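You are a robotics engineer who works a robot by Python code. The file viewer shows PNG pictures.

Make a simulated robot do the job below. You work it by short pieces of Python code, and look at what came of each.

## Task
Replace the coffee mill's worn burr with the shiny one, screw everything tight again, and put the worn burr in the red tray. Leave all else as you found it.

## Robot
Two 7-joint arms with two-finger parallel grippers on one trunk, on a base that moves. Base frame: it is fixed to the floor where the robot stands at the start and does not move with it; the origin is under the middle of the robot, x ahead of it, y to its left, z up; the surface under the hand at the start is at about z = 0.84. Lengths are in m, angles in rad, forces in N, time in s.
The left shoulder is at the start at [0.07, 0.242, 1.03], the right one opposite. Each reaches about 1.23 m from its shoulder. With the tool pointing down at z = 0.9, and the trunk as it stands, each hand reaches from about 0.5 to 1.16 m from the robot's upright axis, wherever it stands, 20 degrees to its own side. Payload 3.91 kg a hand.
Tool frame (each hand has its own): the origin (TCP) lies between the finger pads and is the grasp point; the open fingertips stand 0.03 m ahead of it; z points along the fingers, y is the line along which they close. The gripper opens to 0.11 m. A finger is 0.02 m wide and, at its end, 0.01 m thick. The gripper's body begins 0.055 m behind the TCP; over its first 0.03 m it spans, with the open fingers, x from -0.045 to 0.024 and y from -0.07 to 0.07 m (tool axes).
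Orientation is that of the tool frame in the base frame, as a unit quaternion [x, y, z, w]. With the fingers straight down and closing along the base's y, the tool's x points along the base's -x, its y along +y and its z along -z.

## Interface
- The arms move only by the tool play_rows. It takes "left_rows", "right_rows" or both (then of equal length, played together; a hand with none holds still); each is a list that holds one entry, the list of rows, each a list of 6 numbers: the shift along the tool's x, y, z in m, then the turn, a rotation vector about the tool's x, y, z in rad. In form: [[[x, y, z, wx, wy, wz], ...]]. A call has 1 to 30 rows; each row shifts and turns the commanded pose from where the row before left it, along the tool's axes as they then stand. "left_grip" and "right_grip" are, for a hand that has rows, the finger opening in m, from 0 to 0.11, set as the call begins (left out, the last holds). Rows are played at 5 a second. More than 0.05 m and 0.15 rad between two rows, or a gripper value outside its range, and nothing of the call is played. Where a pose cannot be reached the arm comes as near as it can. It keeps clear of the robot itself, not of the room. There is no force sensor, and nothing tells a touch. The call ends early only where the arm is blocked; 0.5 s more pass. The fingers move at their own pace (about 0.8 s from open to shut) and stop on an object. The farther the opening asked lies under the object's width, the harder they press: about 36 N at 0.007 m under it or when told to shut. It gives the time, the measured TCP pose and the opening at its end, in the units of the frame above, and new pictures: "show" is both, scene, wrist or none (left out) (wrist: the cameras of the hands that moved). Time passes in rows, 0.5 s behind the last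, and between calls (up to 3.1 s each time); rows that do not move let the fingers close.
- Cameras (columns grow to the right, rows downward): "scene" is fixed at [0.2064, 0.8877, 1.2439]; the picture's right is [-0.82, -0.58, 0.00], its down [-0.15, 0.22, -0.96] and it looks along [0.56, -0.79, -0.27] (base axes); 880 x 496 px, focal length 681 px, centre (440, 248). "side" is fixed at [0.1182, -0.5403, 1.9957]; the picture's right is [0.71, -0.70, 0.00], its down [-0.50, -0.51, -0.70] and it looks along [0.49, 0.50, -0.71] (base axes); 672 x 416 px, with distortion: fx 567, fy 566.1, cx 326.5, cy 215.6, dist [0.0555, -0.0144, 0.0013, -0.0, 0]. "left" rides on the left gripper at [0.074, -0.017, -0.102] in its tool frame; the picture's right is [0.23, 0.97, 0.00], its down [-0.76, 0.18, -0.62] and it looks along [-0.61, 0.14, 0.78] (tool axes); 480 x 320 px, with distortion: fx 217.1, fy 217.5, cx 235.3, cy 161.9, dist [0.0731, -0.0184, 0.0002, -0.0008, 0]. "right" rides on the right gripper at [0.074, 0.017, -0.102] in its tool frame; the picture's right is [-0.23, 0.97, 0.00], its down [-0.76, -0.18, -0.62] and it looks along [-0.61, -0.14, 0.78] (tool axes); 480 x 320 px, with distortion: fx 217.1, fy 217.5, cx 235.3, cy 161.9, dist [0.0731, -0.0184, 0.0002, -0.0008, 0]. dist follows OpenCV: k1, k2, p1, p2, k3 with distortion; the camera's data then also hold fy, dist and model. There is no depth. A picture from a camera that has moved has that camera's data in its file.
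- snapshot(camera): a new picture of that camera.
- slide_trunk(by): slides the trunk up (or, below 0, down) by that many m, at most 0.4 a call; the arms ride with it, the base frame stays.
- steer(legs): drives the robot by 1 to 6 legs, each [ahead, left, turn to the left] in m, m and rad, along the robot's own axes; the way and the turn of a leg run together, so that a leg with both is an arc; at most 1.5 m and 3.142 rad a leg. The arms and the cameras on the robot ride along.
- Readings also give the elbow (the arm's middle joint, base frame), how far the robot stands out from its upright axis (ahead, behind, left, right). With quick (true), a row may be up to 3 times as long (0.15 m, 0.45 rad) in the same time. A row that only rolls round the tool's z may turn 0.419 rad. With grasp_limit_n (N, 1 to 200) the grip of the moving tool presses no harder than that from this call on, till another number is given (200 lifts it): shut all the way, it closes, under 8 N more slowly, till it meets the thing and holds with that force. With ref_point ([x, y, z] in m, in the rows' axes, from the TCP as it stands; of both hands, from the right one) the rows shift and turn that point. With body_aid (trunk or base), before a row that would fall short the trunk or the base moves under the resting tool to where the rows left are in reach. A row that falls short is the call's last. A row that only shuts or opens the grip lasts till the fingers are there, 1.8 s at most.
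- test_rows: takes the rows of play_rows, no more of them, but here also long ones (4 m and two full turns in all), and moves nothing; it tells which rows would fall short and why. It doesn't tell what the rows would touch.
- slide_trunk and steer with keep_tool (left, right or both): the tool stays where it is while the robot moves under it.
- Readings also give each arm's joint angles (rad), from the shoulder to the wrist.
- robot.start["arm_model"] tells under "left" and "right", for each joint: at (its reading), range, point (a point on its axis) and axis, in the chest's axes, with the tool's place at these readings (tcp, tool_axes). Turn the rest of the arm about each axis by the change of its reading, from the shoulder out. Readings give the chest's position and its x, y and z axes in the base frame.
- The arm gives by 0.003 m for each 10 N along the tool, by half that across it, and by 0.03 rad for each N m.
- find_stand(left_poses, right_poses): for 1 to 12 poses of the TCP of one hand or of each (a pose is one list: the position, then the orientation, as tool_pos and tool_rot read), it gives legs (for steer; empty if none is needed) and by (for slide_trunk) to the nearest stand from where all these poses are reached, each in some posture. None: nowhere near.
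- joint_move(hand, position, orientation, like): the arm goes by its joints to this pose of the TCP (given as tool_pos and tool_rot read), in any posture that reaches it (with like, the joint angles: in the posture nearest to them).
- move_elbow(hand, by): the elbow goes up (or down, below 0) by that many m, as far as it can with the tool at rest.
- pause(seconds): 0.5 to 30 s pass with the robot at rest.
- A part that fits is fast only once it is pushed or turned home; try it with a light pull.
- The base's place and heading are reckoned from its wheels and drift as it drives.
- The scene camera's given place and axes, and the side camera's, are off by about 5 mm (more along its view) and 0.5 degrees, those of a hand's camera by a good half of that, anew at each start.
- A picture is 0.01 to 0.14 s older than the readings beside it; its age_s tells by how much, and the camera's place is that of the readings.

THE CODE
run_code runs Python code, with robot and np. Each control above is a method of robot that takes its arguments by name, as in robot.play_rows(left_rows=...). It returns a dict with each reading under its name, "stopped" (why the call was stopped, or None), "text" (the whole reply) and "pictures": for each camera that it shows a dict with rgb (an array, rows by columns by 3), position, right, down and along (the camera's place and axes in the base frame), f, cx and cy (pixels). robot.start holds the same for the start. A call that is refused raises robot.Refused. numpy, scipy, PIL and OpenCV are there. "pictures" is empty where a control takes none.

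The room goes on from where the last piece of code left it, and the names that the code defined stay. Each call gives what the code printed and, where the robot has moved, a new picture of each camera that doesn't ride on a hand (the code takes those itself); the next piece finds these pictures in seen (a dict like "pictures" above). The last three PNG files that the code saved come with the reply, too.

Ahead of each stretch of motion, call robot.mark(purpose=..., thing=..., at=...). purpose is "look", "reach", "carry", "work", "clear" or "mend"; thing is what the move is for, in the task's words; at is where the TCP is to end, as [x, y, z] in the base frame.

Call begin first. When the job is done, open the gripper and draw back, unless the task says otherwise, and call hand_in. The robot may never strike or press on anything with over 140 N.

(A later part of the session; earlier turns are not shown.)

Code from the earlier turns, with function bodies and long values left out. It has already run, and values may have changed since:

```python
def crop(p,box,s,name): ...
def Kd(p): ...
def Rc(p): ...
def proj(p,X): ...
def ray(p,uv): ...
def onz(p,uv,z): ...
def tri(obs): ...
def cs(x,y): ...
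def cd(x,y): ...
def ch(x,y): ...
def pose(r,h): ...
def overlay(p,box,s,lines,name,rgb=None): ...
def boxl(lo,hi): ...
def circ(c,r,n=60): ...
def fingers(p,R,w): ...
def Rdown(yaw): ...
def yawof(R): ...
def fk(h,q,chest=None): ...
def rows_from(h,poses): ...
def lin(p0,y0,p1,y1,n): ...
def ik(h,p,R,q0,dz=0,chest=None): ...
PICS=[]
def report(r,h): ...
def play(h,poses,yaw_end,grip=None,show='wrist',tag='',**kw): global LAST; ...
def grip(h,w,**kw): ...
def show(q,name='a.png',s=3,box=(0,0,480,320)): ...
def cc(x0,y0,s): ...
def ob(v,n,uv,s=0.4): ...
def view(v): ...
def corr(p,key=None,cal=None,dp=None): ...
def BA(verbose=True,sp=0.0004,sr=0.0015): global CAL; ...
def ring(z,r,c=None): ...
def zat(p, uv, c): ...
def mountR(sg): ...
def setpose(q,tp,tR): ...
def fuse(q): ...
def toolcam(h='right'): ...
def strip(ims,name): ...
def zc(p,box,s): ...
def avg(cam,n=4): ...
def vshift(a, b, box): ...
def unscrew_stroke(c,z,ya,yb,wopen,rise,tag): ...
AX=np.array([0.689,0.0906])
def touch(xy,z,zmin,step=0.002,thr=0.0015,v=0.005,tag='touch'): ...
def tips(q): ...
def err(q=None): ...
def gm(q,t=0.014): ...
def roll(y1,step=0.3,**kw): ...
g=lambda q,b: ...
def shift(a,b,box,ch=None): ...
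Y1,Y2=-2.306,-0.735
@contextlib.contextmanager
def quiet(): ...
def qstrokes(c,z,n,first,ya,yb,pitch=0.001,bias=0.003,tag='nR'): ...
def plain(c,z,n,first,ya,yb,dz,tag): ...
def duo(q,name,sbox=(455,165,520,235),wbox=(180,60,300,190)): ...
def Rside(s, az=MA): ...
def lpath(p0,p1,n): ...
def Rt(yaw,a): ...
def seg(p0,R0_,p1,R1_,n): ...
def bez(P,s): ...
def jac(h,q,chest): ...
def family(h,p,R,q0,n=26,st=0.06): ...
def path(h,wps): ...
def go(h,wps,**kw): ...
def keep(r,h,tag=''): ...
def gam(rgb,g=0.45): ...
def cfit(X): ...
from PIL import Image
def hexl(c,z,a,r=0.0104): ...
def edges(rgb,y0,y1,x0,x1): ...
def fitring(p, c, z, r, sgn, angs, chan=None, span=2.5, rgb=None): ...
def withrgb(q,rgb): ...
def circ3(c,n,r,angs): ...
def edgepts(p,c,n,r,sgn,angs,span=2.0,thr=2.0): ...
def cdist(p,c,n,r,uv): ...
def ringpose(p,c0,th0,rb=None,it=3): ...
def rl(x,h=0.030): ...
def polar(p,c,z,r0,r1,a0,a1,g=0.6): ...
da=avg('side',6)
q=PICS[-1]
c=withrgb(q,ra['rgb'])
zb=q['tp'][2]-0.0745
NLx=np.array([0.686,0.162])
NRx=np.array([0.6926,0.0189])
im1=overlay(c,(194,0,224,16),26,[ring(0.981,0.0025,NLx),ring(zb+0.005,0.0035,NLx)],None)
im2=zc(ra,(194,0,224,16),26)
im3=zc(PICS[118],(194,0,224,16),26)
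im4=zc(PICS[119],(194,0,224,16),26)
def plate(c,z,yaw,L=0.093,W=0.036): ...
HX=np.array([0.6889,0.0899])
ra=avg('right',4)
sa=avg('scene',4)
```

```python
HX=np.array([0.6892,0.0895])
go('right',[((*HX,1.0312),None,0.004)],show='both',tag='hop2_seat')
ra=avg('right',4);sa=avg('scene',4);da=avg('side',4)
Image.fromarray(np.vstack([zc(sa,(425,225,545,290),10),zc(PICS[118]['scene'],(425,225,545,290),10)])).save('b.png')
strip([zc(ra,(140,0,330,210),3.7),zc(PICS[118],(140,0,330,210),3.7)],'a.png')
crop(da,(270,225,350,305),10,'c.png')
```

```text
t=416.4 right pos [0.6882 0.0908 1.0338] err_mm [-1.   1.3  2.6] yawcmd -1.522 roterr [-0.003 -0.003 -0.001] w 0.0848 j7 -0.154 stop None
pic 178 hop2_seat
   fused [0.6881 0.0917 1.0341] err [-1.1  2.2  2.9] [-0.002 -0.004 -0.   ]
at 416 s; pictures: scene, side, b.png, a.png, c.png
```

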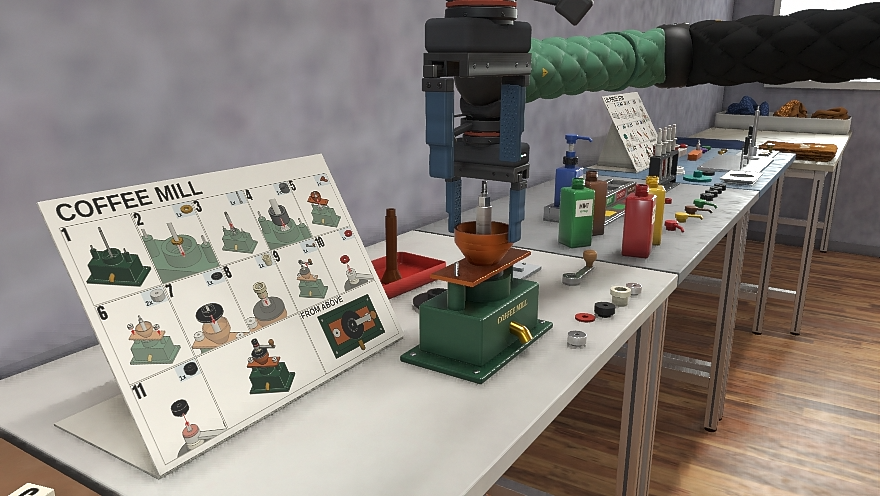

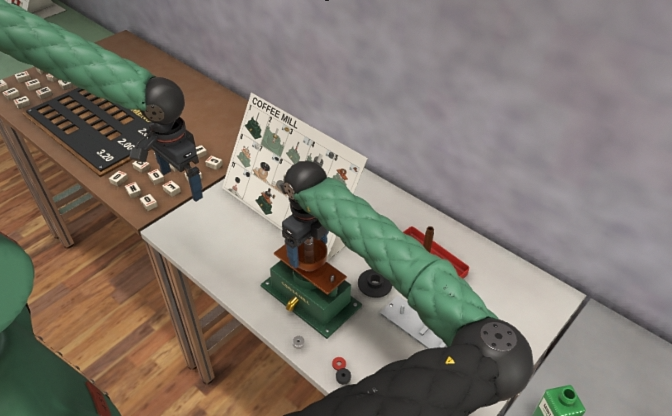

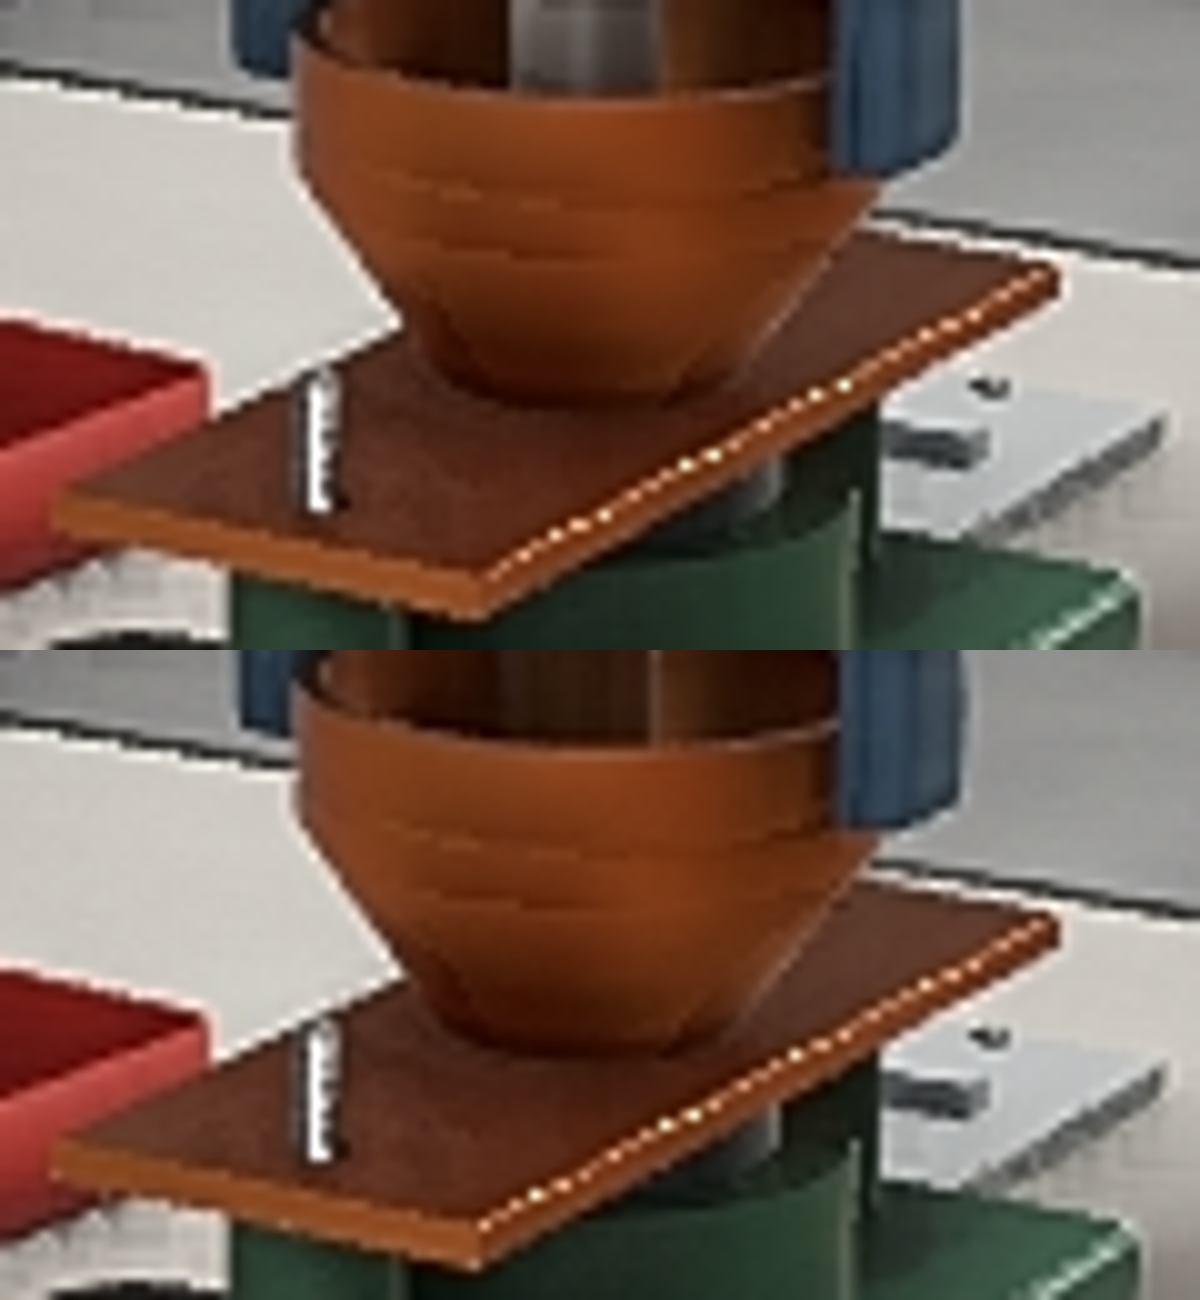

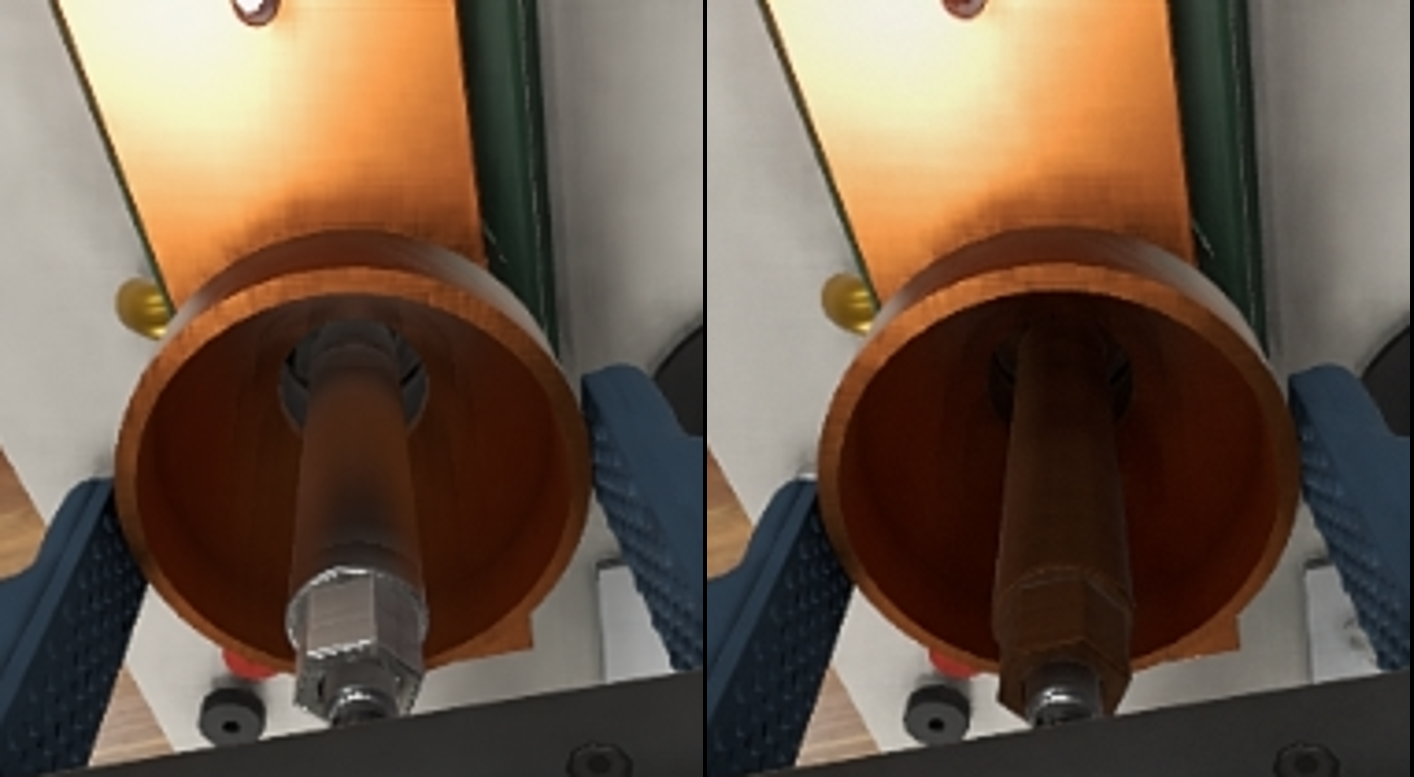

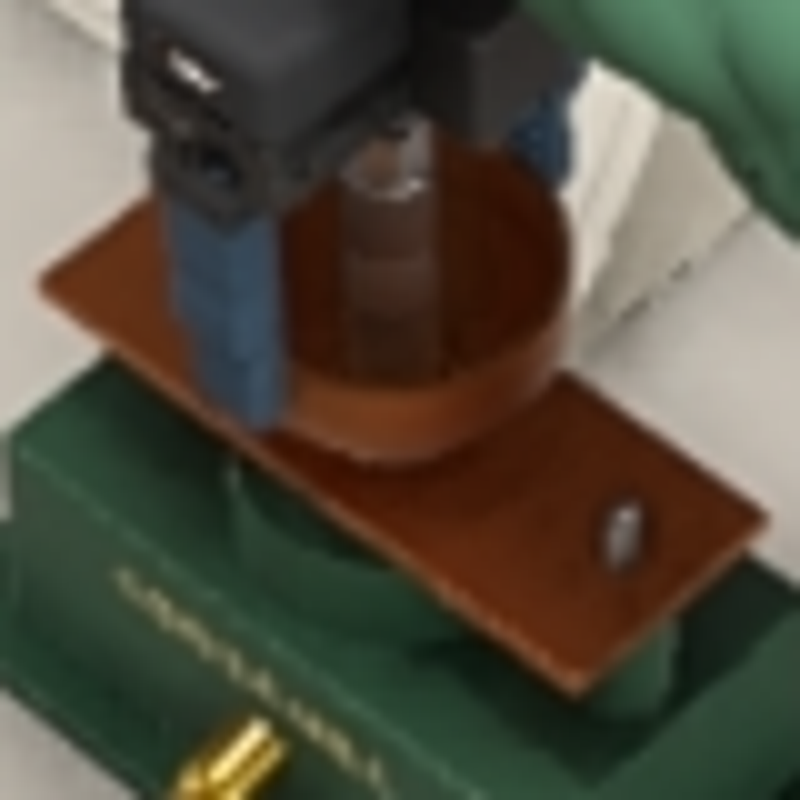

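```python
for i in range(48,118):
    q=PICS[i];print(i,q.get('tag'),q['tp'],q['cmd'][0],round(q['cmd'][1],3),np.round((q['tR']*Rdown(q['cmd'][1]).inv()).as_rotvec(),3),q['w'])
```

```text
48 nutR_above [0.6924 0.0188 1.0492] [0.6925 0.0185 1.05  ] -4.4 [-0.     0.002 -0.001] 0.0525
49 nutR_pre [0.6914 0.0186 0.9999] [0.6925 0.0189 1.0005] -4.4 [-0.001  0.005 -0.001] 0.0381
50 nutR_grip [0.693  0.0183 0.9996] [0.6932 0.0193 1.0005] -4.4 [-0.     0.001 -0.001] 0.0262
51 nR1 [0.6935 0.0179 1.0002] [0.6932 0.0193 1.0005] -3.42 [ 0.001  0.003 -0.007] 0.0261
52 nR2 [0.6932 0.0176 0.9995] [0.6932 0.0193 1.0005] -3.876 [ 0.     0.001 -0.001] 0.0261
53 nutR_pre2 [0.6937 0.0191 1.0008] [0.6932 0.0193 1.0007] -2.306 [-0.003  0.003 -0.   ] 0.0331
54 nR_c [0.6921 0.018  1.0018] [0.6927 0.0192 1.0007] -2.306 [-0.003  0.007 -0.001] 0.0261
55 nR [0.6927 0.019  1.0017] [0.6927 0.0192 1.0037] -0.735 [-0.004 -0.004 -0.001] 0.0261
56 nR_c [0.6926 0.0182 1.001 ] [0.6927 0.0192 1.001 ] -2.306 [-0.001 -0.003 -0.003] 0.026
57 nR [0.6924 0.0189 1.0013] [0.6927 0.0192 1.0039] -0.735 [ 0.001 -0.003  0.   ] 0.0259
58 nR_c [0.6926 0.0185 1.0006] [0.6927 0.0192 1.0012] -2.306 [-0.001 -0.002 -0.005] 0.0261
59 nR [0.6921 0.0188 1.0012] [0.6927 0.0192 1.0042] -0.735 [ 0.001 -0.     0.003] 0.026
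60 nR_c [0.6921 0.0194 1.0014] [0.6927 0.0192 1.0015] -2.306 [-0.002  0.001 -0.008] 0.0264
61 nR [0.6927 0.0189 1.0019] [0.6927 0.0192 1.0045] -0.735 [-0.    -0.004 -0.001] 0.0263
62 nR_c [0.6923 0.0182 1.0024] [0.6927 0.0192 1.0017] -2.306 [-0.002  0.004  0.003] 0.0265
63 nR [0.693  0.0179 1.0027] [0.6927 0.0192 1.0047] -0.735 [-0.005 -0.002 -0.003] 0.0264
64 nR_c [0.6934 0.0193 1.0025] [0.6927 0.0192 1.002 ] -2.306 [-0.005  0.002 -0.006] 0.0262
65 nR [0.6916 0.0194 1.0023] [0.6927 0.0192 1.005 ] -0.735 [ 0.002 -0.004  0.005] 0.0261
66 nR_c [0.6939 0.0193 1.0022] [0.6927 0.0192 1.0022] -2.306 [-0.003  0.002 -0.003] 0.0263
67 nR [0.6912 0.0197 1.0023] [0.6927 0.0192 1.0052] -0.735 [-0.    -0.002 -0.001] 0.0262
68 nR_c [0.6935 0.0201 1.0028] [0.6927 0.0192 1.0025] -2.306 [-0.003 -0.002  0.002] 0.0261
69 nR [0.692  0.0191 1.003 ] [0.6927 0.0192 1.0055] -0.735 [ 0.002 -0.003 -0.001] 0.0261
70 nR_c [0.6933 0.0185 1.0024] [0.6927 0.0192 1.0027] -2.306 [-0.003 -0.    -0.006] 0.0264
71 nR [0.6929 0.0193 1.0031] [0.6927 0.0192 1.0057] -0.735 [-0.002 -0.003  0.007] 0.0264
72 nR_c [0.693  0.0201 1.0031] [0.6927 0.0192 1.003 ] -2.306 [-0.001  0.004 -0.004] 0.0263
73 nR [0.6926 0.0193 1.0037] [0.6927 0.0192 1.006 ] -0.735 [-0.005  0.001  0.004] 0.0263
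74 nR_c [0.692  0.0186 1.0034] [0.6927 0.0192 1.0032] -2.306 [-0.001  0.002 -0.005] 0.0263
75 nR [0.6936 0.0186 1.0041] [0.6927 0.0192 1.0062] -0.735 [-0.006  0.    -0.   ] 0.0263
76 nR_c [0.6921 0.0189 1.004 ] [0.6927 0.0192 1.0035] -2.306 [-0.006  0.    -0.004] 0.0265
77 nR [0.6919 0.0193 1.0039] [0.6927 0.0192 1.0065] -0.735 [-0.005 -0.005 -0.   ] 0.0265
78 nR_c [0.6931 0.0193 1.0042] [0.6927 0.0192 1.0037] -2.306 [ 0.002 -0.    -0.003] 0.0262
79 nR [0.6927 0.0187 1.0047] [0.6927 0.0192 1.0067] -0.735 [ 0.001  0.002 -0.002] 0.0262
80 nR_c [0.6932 0.0181 1.0035] [0.6927 0.0192 1.004 ] -2.306 [-0.005  0.002  0.   ] 0.026
81 nR [0.6931 0.0182 1.004 ] [0.6927 0.0192 1.007 ] -0.735 [-0.004 -0.004 -0.003] 0.026
82 nR_c [0.6923 0.0199 1.0025] [0.6927 0.0192 1.0042] -2.306 [-0.005  0.004 -0.   ] 0.0262
83 nR [0.6917 0.0192 1.0033] [0.6927 0.0192 1.0072] -0.735 [ 0.    -0.002 -0.001] 0.0262
84 nR_c [0.6929 0.0182 1.0053] [0.6927 0.0192 1.0045] -2.306 [-0.003  0.004 -0.003] 0.0263
85 nR [0.692  0.019  1.0088] [0.6927 0.0192 1.0075] -0.735 [-0.007 -0.001 -0.001] 0.0263
86 nutR_hover [ 0.5852 -0.2557  0.8933] [ 0.585 -0.255  0.892] -0.735 [-0.007  0.    -0.004] 0.0263
87 nutR_down [ 0.5846 -0.2549  0.8764] [ 0.585  -0.255   0.8759] -0.735 [-0.007 -0.    -0.006] 0.0263
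88 nutR_down2 [ 0.5844 -0.2539  0.8763] [ 0.585  -0.255   0.8738] -0.735 [-0.006 -0.002 -0.004] 0.0263
89 nutR_released [ 0.5855 -0.256   0.8743] [ 0.585  -0.255   0.8738] -0.735 [-0.005 -0.    -0.004] 0.0383
90 nutL_above [0.6847 0.1627 1.0493] [0.6854 0.1625 1.05  ] -2.306 [-0.003 -0.004 -0.   ] 0.0383
91 nutL_pre [0.6866 0.1612 1.0008] [0.6861 0.1622 1.0003] -2.306 [-0.007 -0.004  0.   ] 0.0339
92 nL [0.6872 0.1617 1.0007] [0.6861 0.1622 1.0003] -0.735 [-0.004 -0.    -0.002] 0.026
93 nL [0.6868 0.1617 1.0004] [0.6861 0.1622 1.0003] -0.735 [-0.004 -0.    -0.005] 0.0262
94 nL [0.6861 0.1617 1.0013] [0.6861 0.1622 1.0003] -0.735 [-0.003 -0.002  0.002] 0.0264
95 nL [0.6859 0.1615 1.0014] [0.6861 0.1622 1.001 ] -0.735 [ 0.006  0.    -0.002] 0.026
96 nL [0.6859 0.1627 1.0021] [0.6861 0.1622 1.001 ] -0.735 [ 0.001 -0.003 -0.003] 0.026
97 nL [0.6859 0.1625 1.0003] [0.6861 0.1622 1.001 ] -0.735 [ 0.003 -0.004  0.003] 0.0261
98 nL [0.6867 0.1616 1.0007] [0.6861 0.1622 1.001 ] -0.735 [-0.001 -0.001 -0.006] 0.0259
99 nL [0.6863 0.1612 1.0024] [0.6861 0.1622 1.0019] -0.735 [-0.    -0.002 -0.003] 0.0262
100 nL [0.6863 0.162  1.0021] [0.6861 0.1622 1.0019] -0.735 [-0.002 -0.001 -0.005] 0.0261
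101 nL [0.6865 0.1622 1.0024] [0.6861 0.1622 1.0019] -0.735 [-0.004 -0.003 -0.004] 0.0262
102 nL [0.6862 0.1618 1.0022] [0.6861 0.1622 1.0019] -0.735 [-0.    -0.001  0.   ] 0.0262
103 nL [0.6863 0.1627 1.0029] [0.6861 0.1622 1.0029] -0.735 [ 0.004 -0.001 -0.01 ] 0.0263
104 nL [0.6867 0.1621 1.0031] [0.6861 0.1622 1.0029] -0.735 [ 0.    -0.003 -0.002] 0.0263
105 nL [0.686  0.1613 1.0024] [0.6861 0.1622 1.0029] -0.735 [-0.001  0.001 -0.001] 0.0261
106 nL [0.6849 0.1623 1.0025] [0.6861 0.1622 1.0029] -0.735 [-0.002 -0.005 -0.002] 0.0264
107 nL_c [0.6857 0.1615 1.0037] [0.6861 0.1622 1.0038] -2.306 [-0.001  0.007 -0.004] 0.0261
108 nL [0.6868 0.1612 1.0033] [0.6861 0.1622 1.0068] -0.735 [-0.003 -0.002 -0.004] 0.0261
109 nL_c [0.6858 0.1625 1.0051] [0.6861 0.1622 1.004 ] -2.306 [-0.009 -0.    -0.002] 0.0263
110 nL [0.6868 0.1624 1.0071] [0.6861 0.1622 1.007 ] -0.735 [-0.002 -0.002  0.   ] 0.0263
111 nL_c [0.6852 0.163  1.0048] [0.6861 0.1622 1.0043] -2.306 [-0.003  0.006  0.002] 0.0259
112 nL [0.6868 0.1622 1.0059] [0.6861 0.1622 1.0073] -0.735 [-0.003 -0.001 -0.004] 0.0259
113 nutL_hover [0.5747 0.0097 0.8919] [0.575 0.01  0.892] -0.735 [-0.004 -0.002 -0.007] 0.0259
114 nutL_down [0.5748 0.0094 0.8752] [0.575  0.01   0.8738] -0.735 [-0.004 -0.002 -0.007] 0.0259
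115 nutL_released [0.5747 0.0099 0.8744] [0.575  0.01   0.8738] -0.735 [-0.005 -0.001  0.001] 0.0381
116 hop_above [0.6868 0.0914 1.0695] [0.689  0.0906 1.07  ] -1.522 [-0.005  0.     0.002] 0.0997
117 hop_pre [0.6884 0.0897 1.0334] [0.689  0.0906 1.0325] -1.522 [-0.005  0.001  0.001] 0.0997
at 416 s; pictures: none, as the robot has not moved
```

```python
robot.mark(purpose='clear',thing='hopper',at=[0.689,0.05,1.07])
go('right',[((0.6888,0.0902,1.033),None)],show=None)
grip('right',0.10,show=None)
go('right',[((0.689,0.0902,1.062),None,0.02),((0.689,0.055,1.072),None,0.02)],show='both',tag='hop2_left')
robot.mark(purpose='reach',thing='left thumb nut',at=[0.5748,0.0096,0.8755])
go('right',[((0.68,0.035,1.072),None),((0.615,0.015,1.05),-1.0),((0.5748,0.0096,0.97),Y2),((0.5748,0.0096,0.895),Y2,0.025)],grip=0.038,show='both',tag='nL2_hover')
q=PICS[-1];overlay(corr(q),(190,80,290,180),8,[ring(0.854,0.0135,(0.5748,0.0096))]+tips(q),'a.png')
strip([zc(PICS[i],(190,80,290,180),5) for i in (113,114,115)],'b.png')
```

```text
t=416.8 right pos [0.6883 0.0908 1.0338] err_mm [-0.5  0.6  0.8] yawcmd -1.522 roterr [-0.001 -0.001 -0.001] w 0.0848 j7 -0.155 stop None
t=417.6 right pos [0.6865 0.092  1.0339] err_mm [-2.3  1.8  0.9] yawcmd -1.522 roterr [-0.001 -0.001 -0.001] w 0.0998 j7 -0.154 stop None
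t=418.9 right pos [0.6872 0.0557 1.0717] err_mm [-1.8  0.7 -0.3] yawcmd -1.522 roterr [-0.001 -0.001 -0.001] w 0.0998 j7 -0.175 stop None
pic 179 hop2_left
   fused [0.6872 0.0561 1.0721] err [-1.8  1.1  0.1] [-0.002 -0.002  0.   ]
t=421.6 right pos [0.5727 0.0116 0.8939] err_mm [-2.1  2.  -1.1] yawcmd -0.735 roterr [-0.008  0.001 -0.002] w 0.0382 j7 -0.798 stop None
pic 180 nL2_hover
   fused [0.5736 0.0117 0.8942] err [-1.2  2.1 -0.8] [-0.008  0.    -0.003]
at 422 s; pictures: scene, side, a.png, b.png
```

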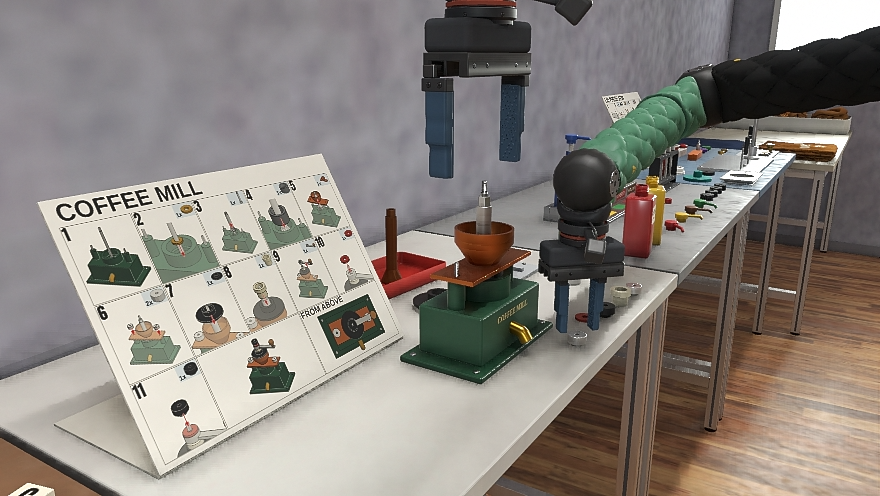

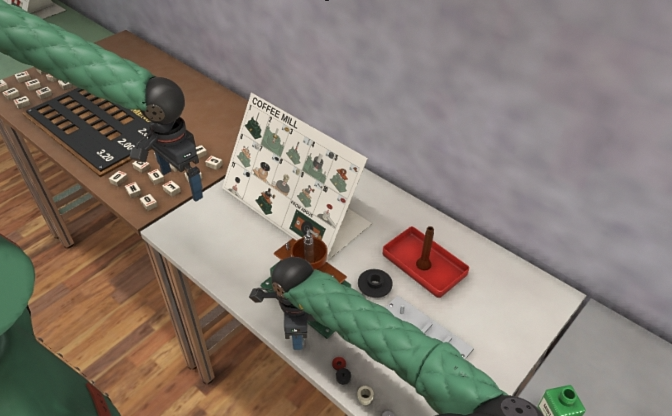

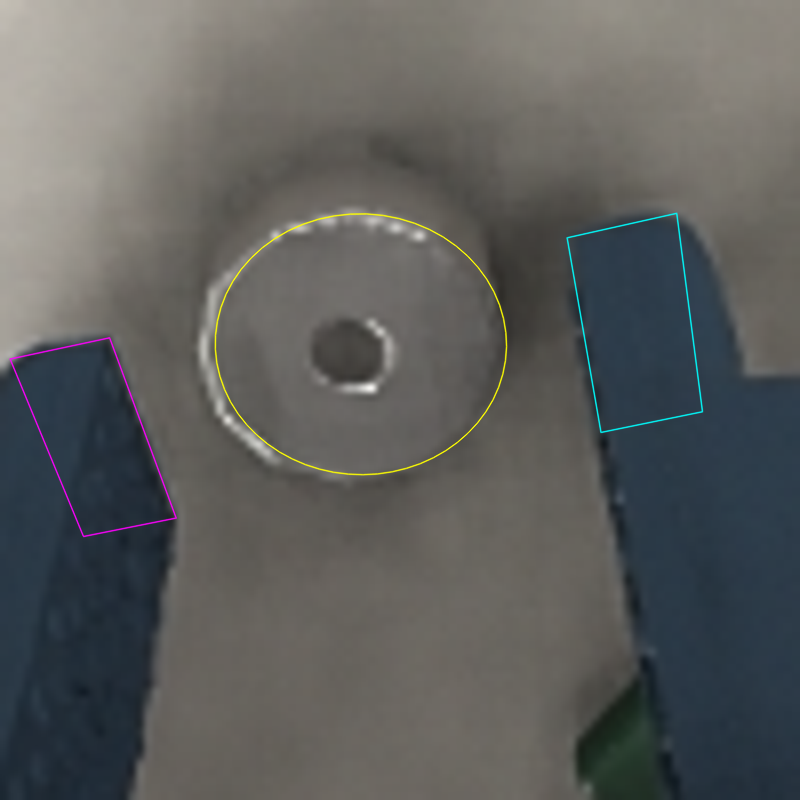

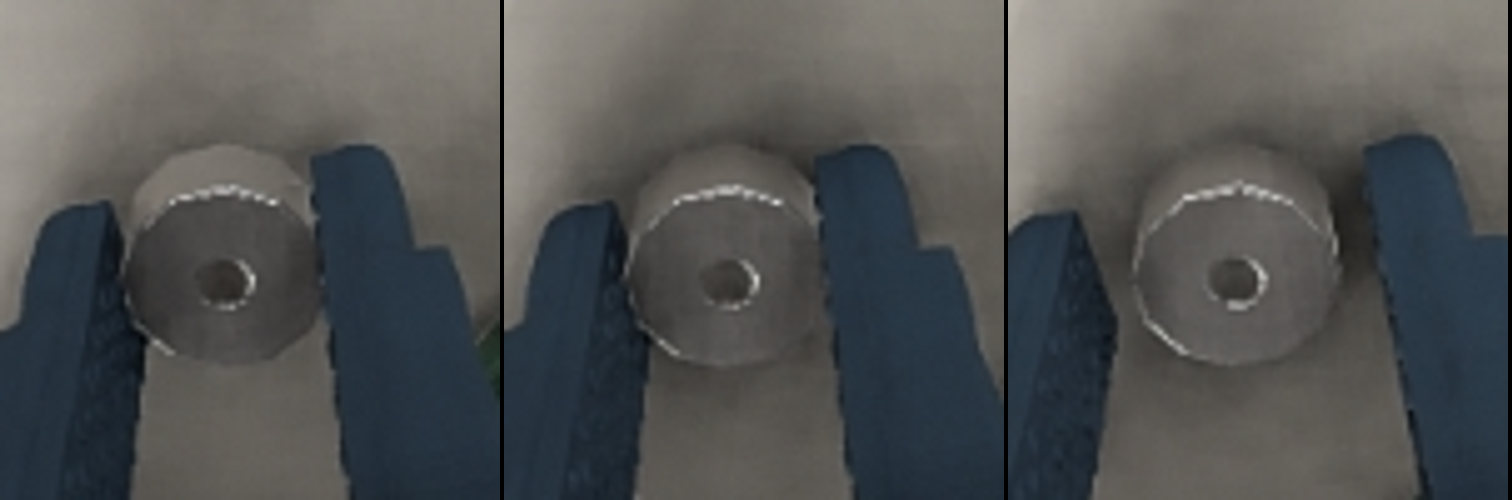

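```python
u1=cc(190,80,8)(349,351);u2=cc(190,80,5)(1237-1008,282)
X,res=tri([(corr(PICS[180]),u1),(corr(PICS[115]),u2)]);print(X,res)
for z in (0.854,0.856): print(onz(corr(PICS[180]),u1,z),onz(corr(PICS[115]),u2,z), PICS[114]['tR'].inv().apply(onz(corr(PICS[114]),cc(190,80,5)(728-504,282),z)-PICS[114]['tp']))
go('right',[((0.5754,0.0088,0.8757),None,0.008)],show='both',tag='nL2_around')
strip([zc(PICS[i],(190,80,290,180),5) for i in (-1,114,115)],'b.png')
```

```text
[0.5704 0.0157 0.8671] [array([ 1.1, -0.3]), array([-1.2,  0.3])]
[0.5739 0.009  0.854 ] [0.5756 0.0096 0.854 ] [-0.0011 -0.0004  0.0212]
[0.5733 0.0099 0.856 ] [0.5749 0.0106 0.856 ] [ 0.0001 -0.0001  0.0192]
t=422.4 right pos [0.5738 0.0086 0.8761] err_mm [-1.6 -0.2  0.4] yawcmd -0.735 roterr [-0.008  0.001 -0.002] w 0.0382 j7 -0.803 stop None
pic 181 nL2_around
   fused [0.5746 0.0094 0.8761] err [-0.8  0.6  0.4] [-0.008  0.001 -0.003]
at 422 s; pictures: scene, side, b.png
```

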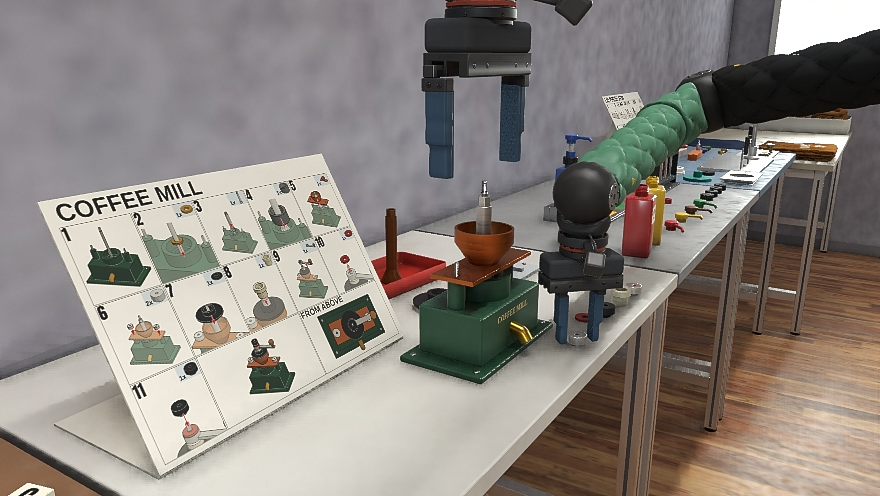

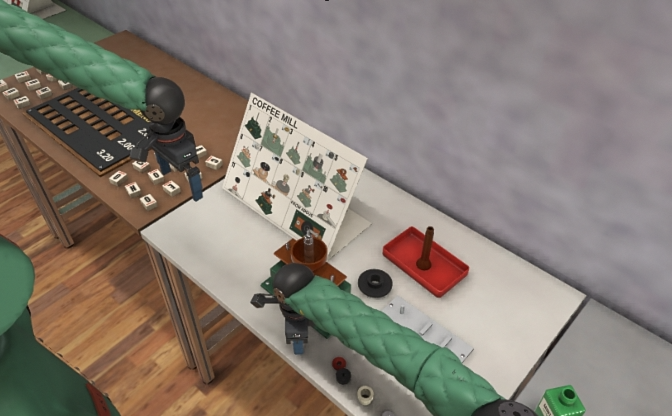

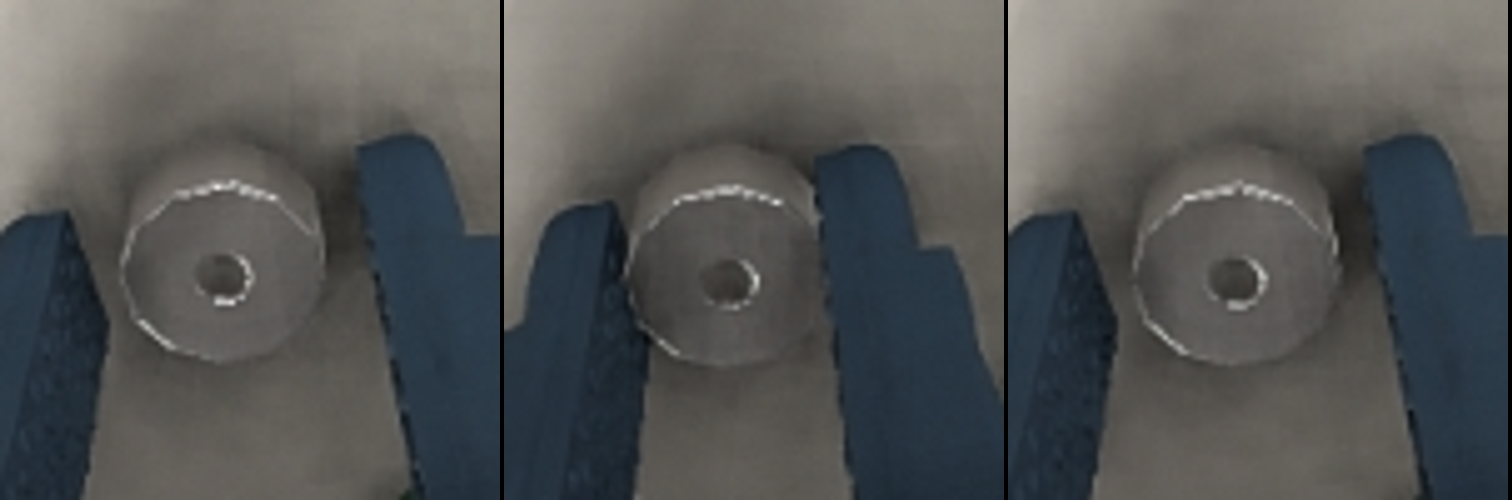

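```python
grip('right',0.0,show='both',tag='nL2_grip');iNL=len(PICS)-1
robot.mark(purpose='carry',thing='left thumb nut onto its stud',at=[0.6861,0.1622,1.005])
go('right',[((0.5754,0.0088,0.895),None,0.01),((0.576,0.02,0.97),None),((0.59,0.09,1.03),None),((0.635,0.155,1.05),None),((0.6861,0.1620,1.042),None,0.02),((0.6861,0.1620,1.0215),None,0.008)],show='both',tag='nL2_over')
ra=avg('right',6);sa=avg('scene',6)
strip([zc(p,(190,80,290,180),5) for p in (PICS[iNL],ra,PICS[112])],'a.png')
strip([zc(sa,(430,220,490,290),12),zc(PICS[112]['scene'],(430,220,490,290),12)],'b.png')
```

```text
t=423.2 right pos [0.5743 0.009  0.8756] err_mm [-1.1  0.2 -0.1] yawcmd -0.735 roterr [ 0.     0.006 -0.004] w 0.0263 j7 -0.808 stop None
pic 182 nL2_grip
   fused [0.5749 0.0094 0.8764] err [-0.5  0.6  0.7] [-0.     0.006 -0.004]
t=427.0 right pos [0.6858 0.1639 1.0204] err_mm [-0.3  1.9 -1.1] yawcmd -0.735 roterr [-0.002  0.001 -0.006] w 0.0263 j7 -0.902 stop None
pic 183 nL2_over
   fused [0.6855 0.1639 1.0203] err [-0.6  1.9 -1.2] [-0.001  0.001 -0.006]
at 427 s; pictures: scene, side, a.png, b.png
```

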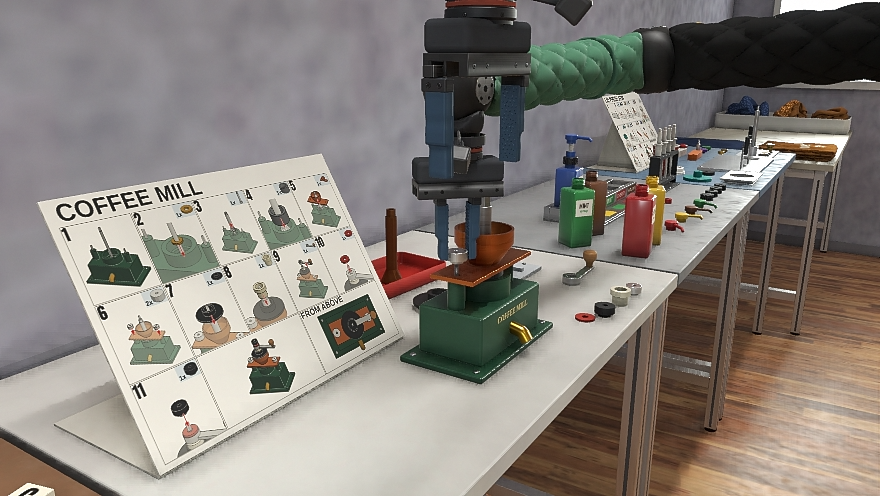

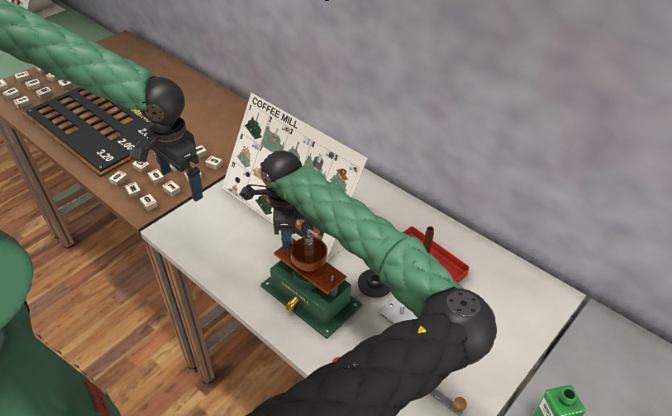

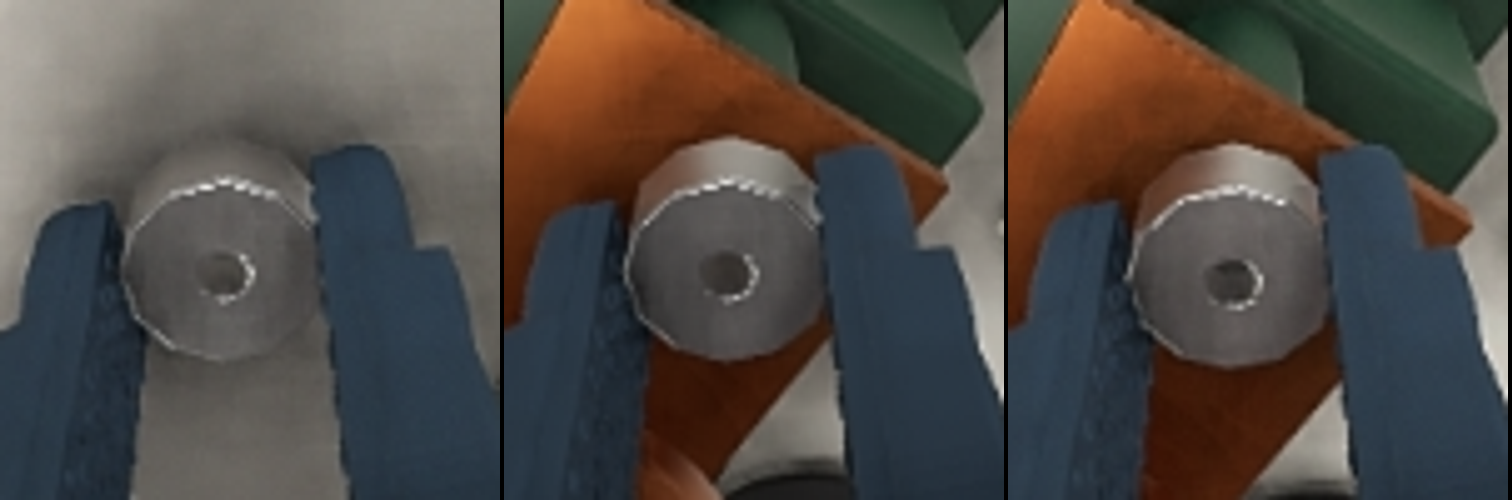

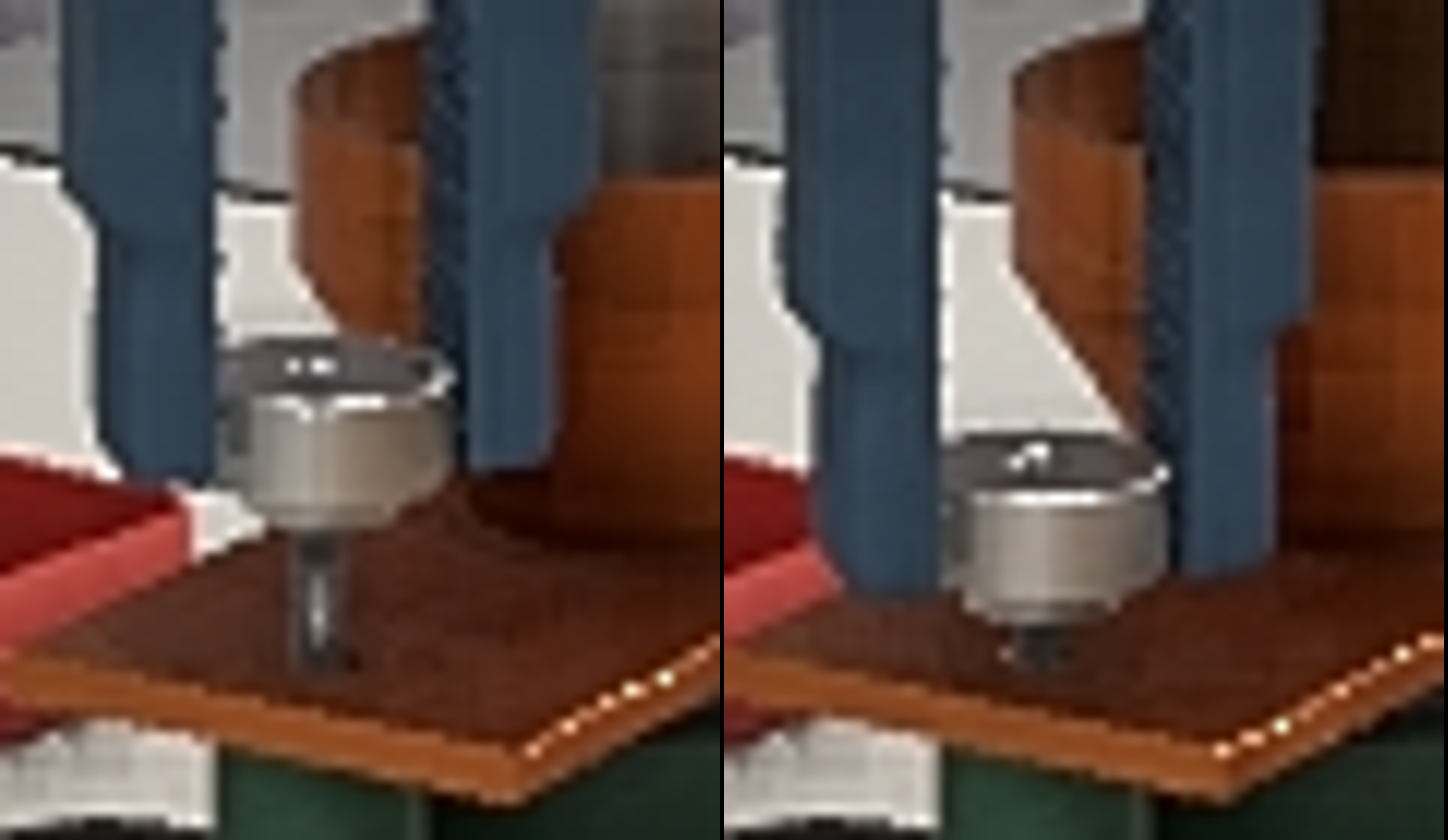

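```python
go('right',[((0.6867,0.1608,1.0198),None,0.004)],show='both',tag='nL2_tip')
sa=avg('scene',6);ra=avg('right',6)
strip([zc(sa,(430,220,490,290),12),zc(PICS[112]['scene'],(430,220,490,290),12)],'b.png')
```

```text
t=427.7 right pos [0.6848 0.1629 1.02  ] err_mm [-1.9  2.1  0.2] yawcmd -0.735 roterr [-0.002  0.001 -0.006] w 0.0263 j7 -0.902 stop None
pic 184 nL2_tip
   fused [0.6856 0.1627 1.0198] err [-1.1  1.9  0. ] [-0.     0.001 -0.006]
at 428 s; pictures: scene, side, b.png
```

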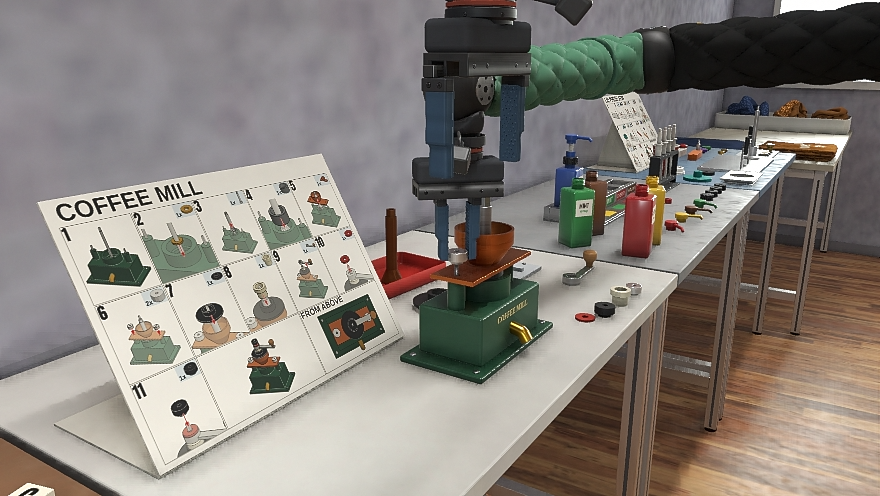

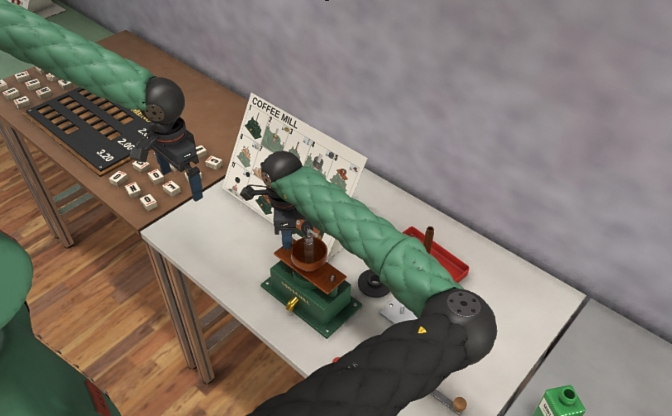

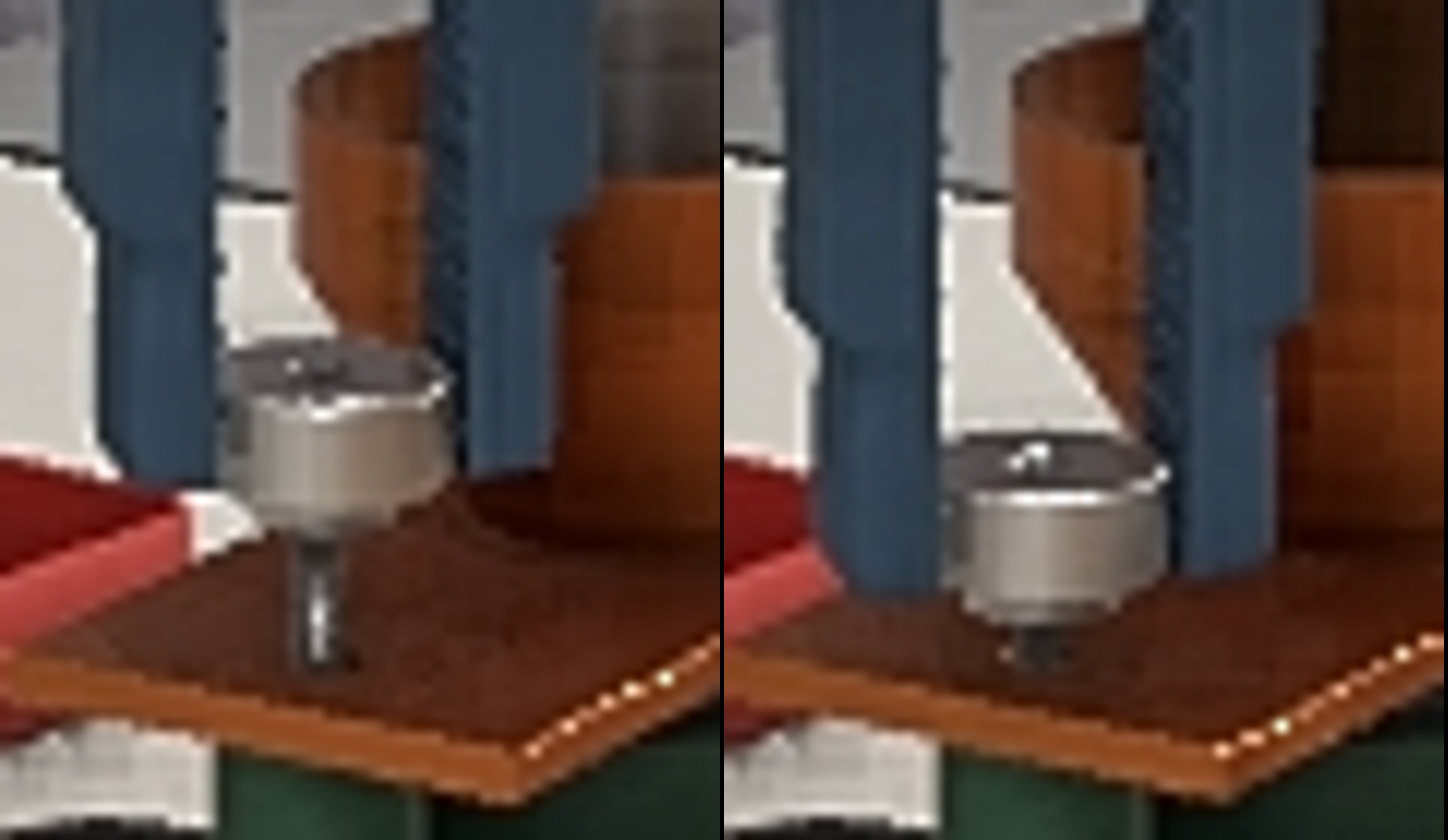

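```python
go('right',[((0.6873,0.1602,1.0190),None,0.004),((0.6871,0.1606,1.014),None,0.0025)],show='both',tag='nL2_in1')
sa=avg('scene',6);ra=avg('right',6)
strip([zc(sa,(430,220,490,290),12),zc(PICS[112]['scene'],(430,220,490,290),12)],'b.png')
strip([zc(p,(190,80,290,180),5) for p in (PICS[iNL],ra,PICS[112])],'a.png')
```

```text
t=428.6 right pos [0.686  0.1606 1.0138] err_mm [-1.1  0.  -0.2] yawcmd -0.735 roterr [ 0.001  0.002 -0.003] w 0.0263 j7 -0.908 stop None
pic 185 nL2_in1
   fused [0.6864 0.1613 1.0144] err [-0.7  0.7  0.4] [ 0.001  0.002 -0.004]
at 429 s; pictures: scene, side, b.png, a.png
```

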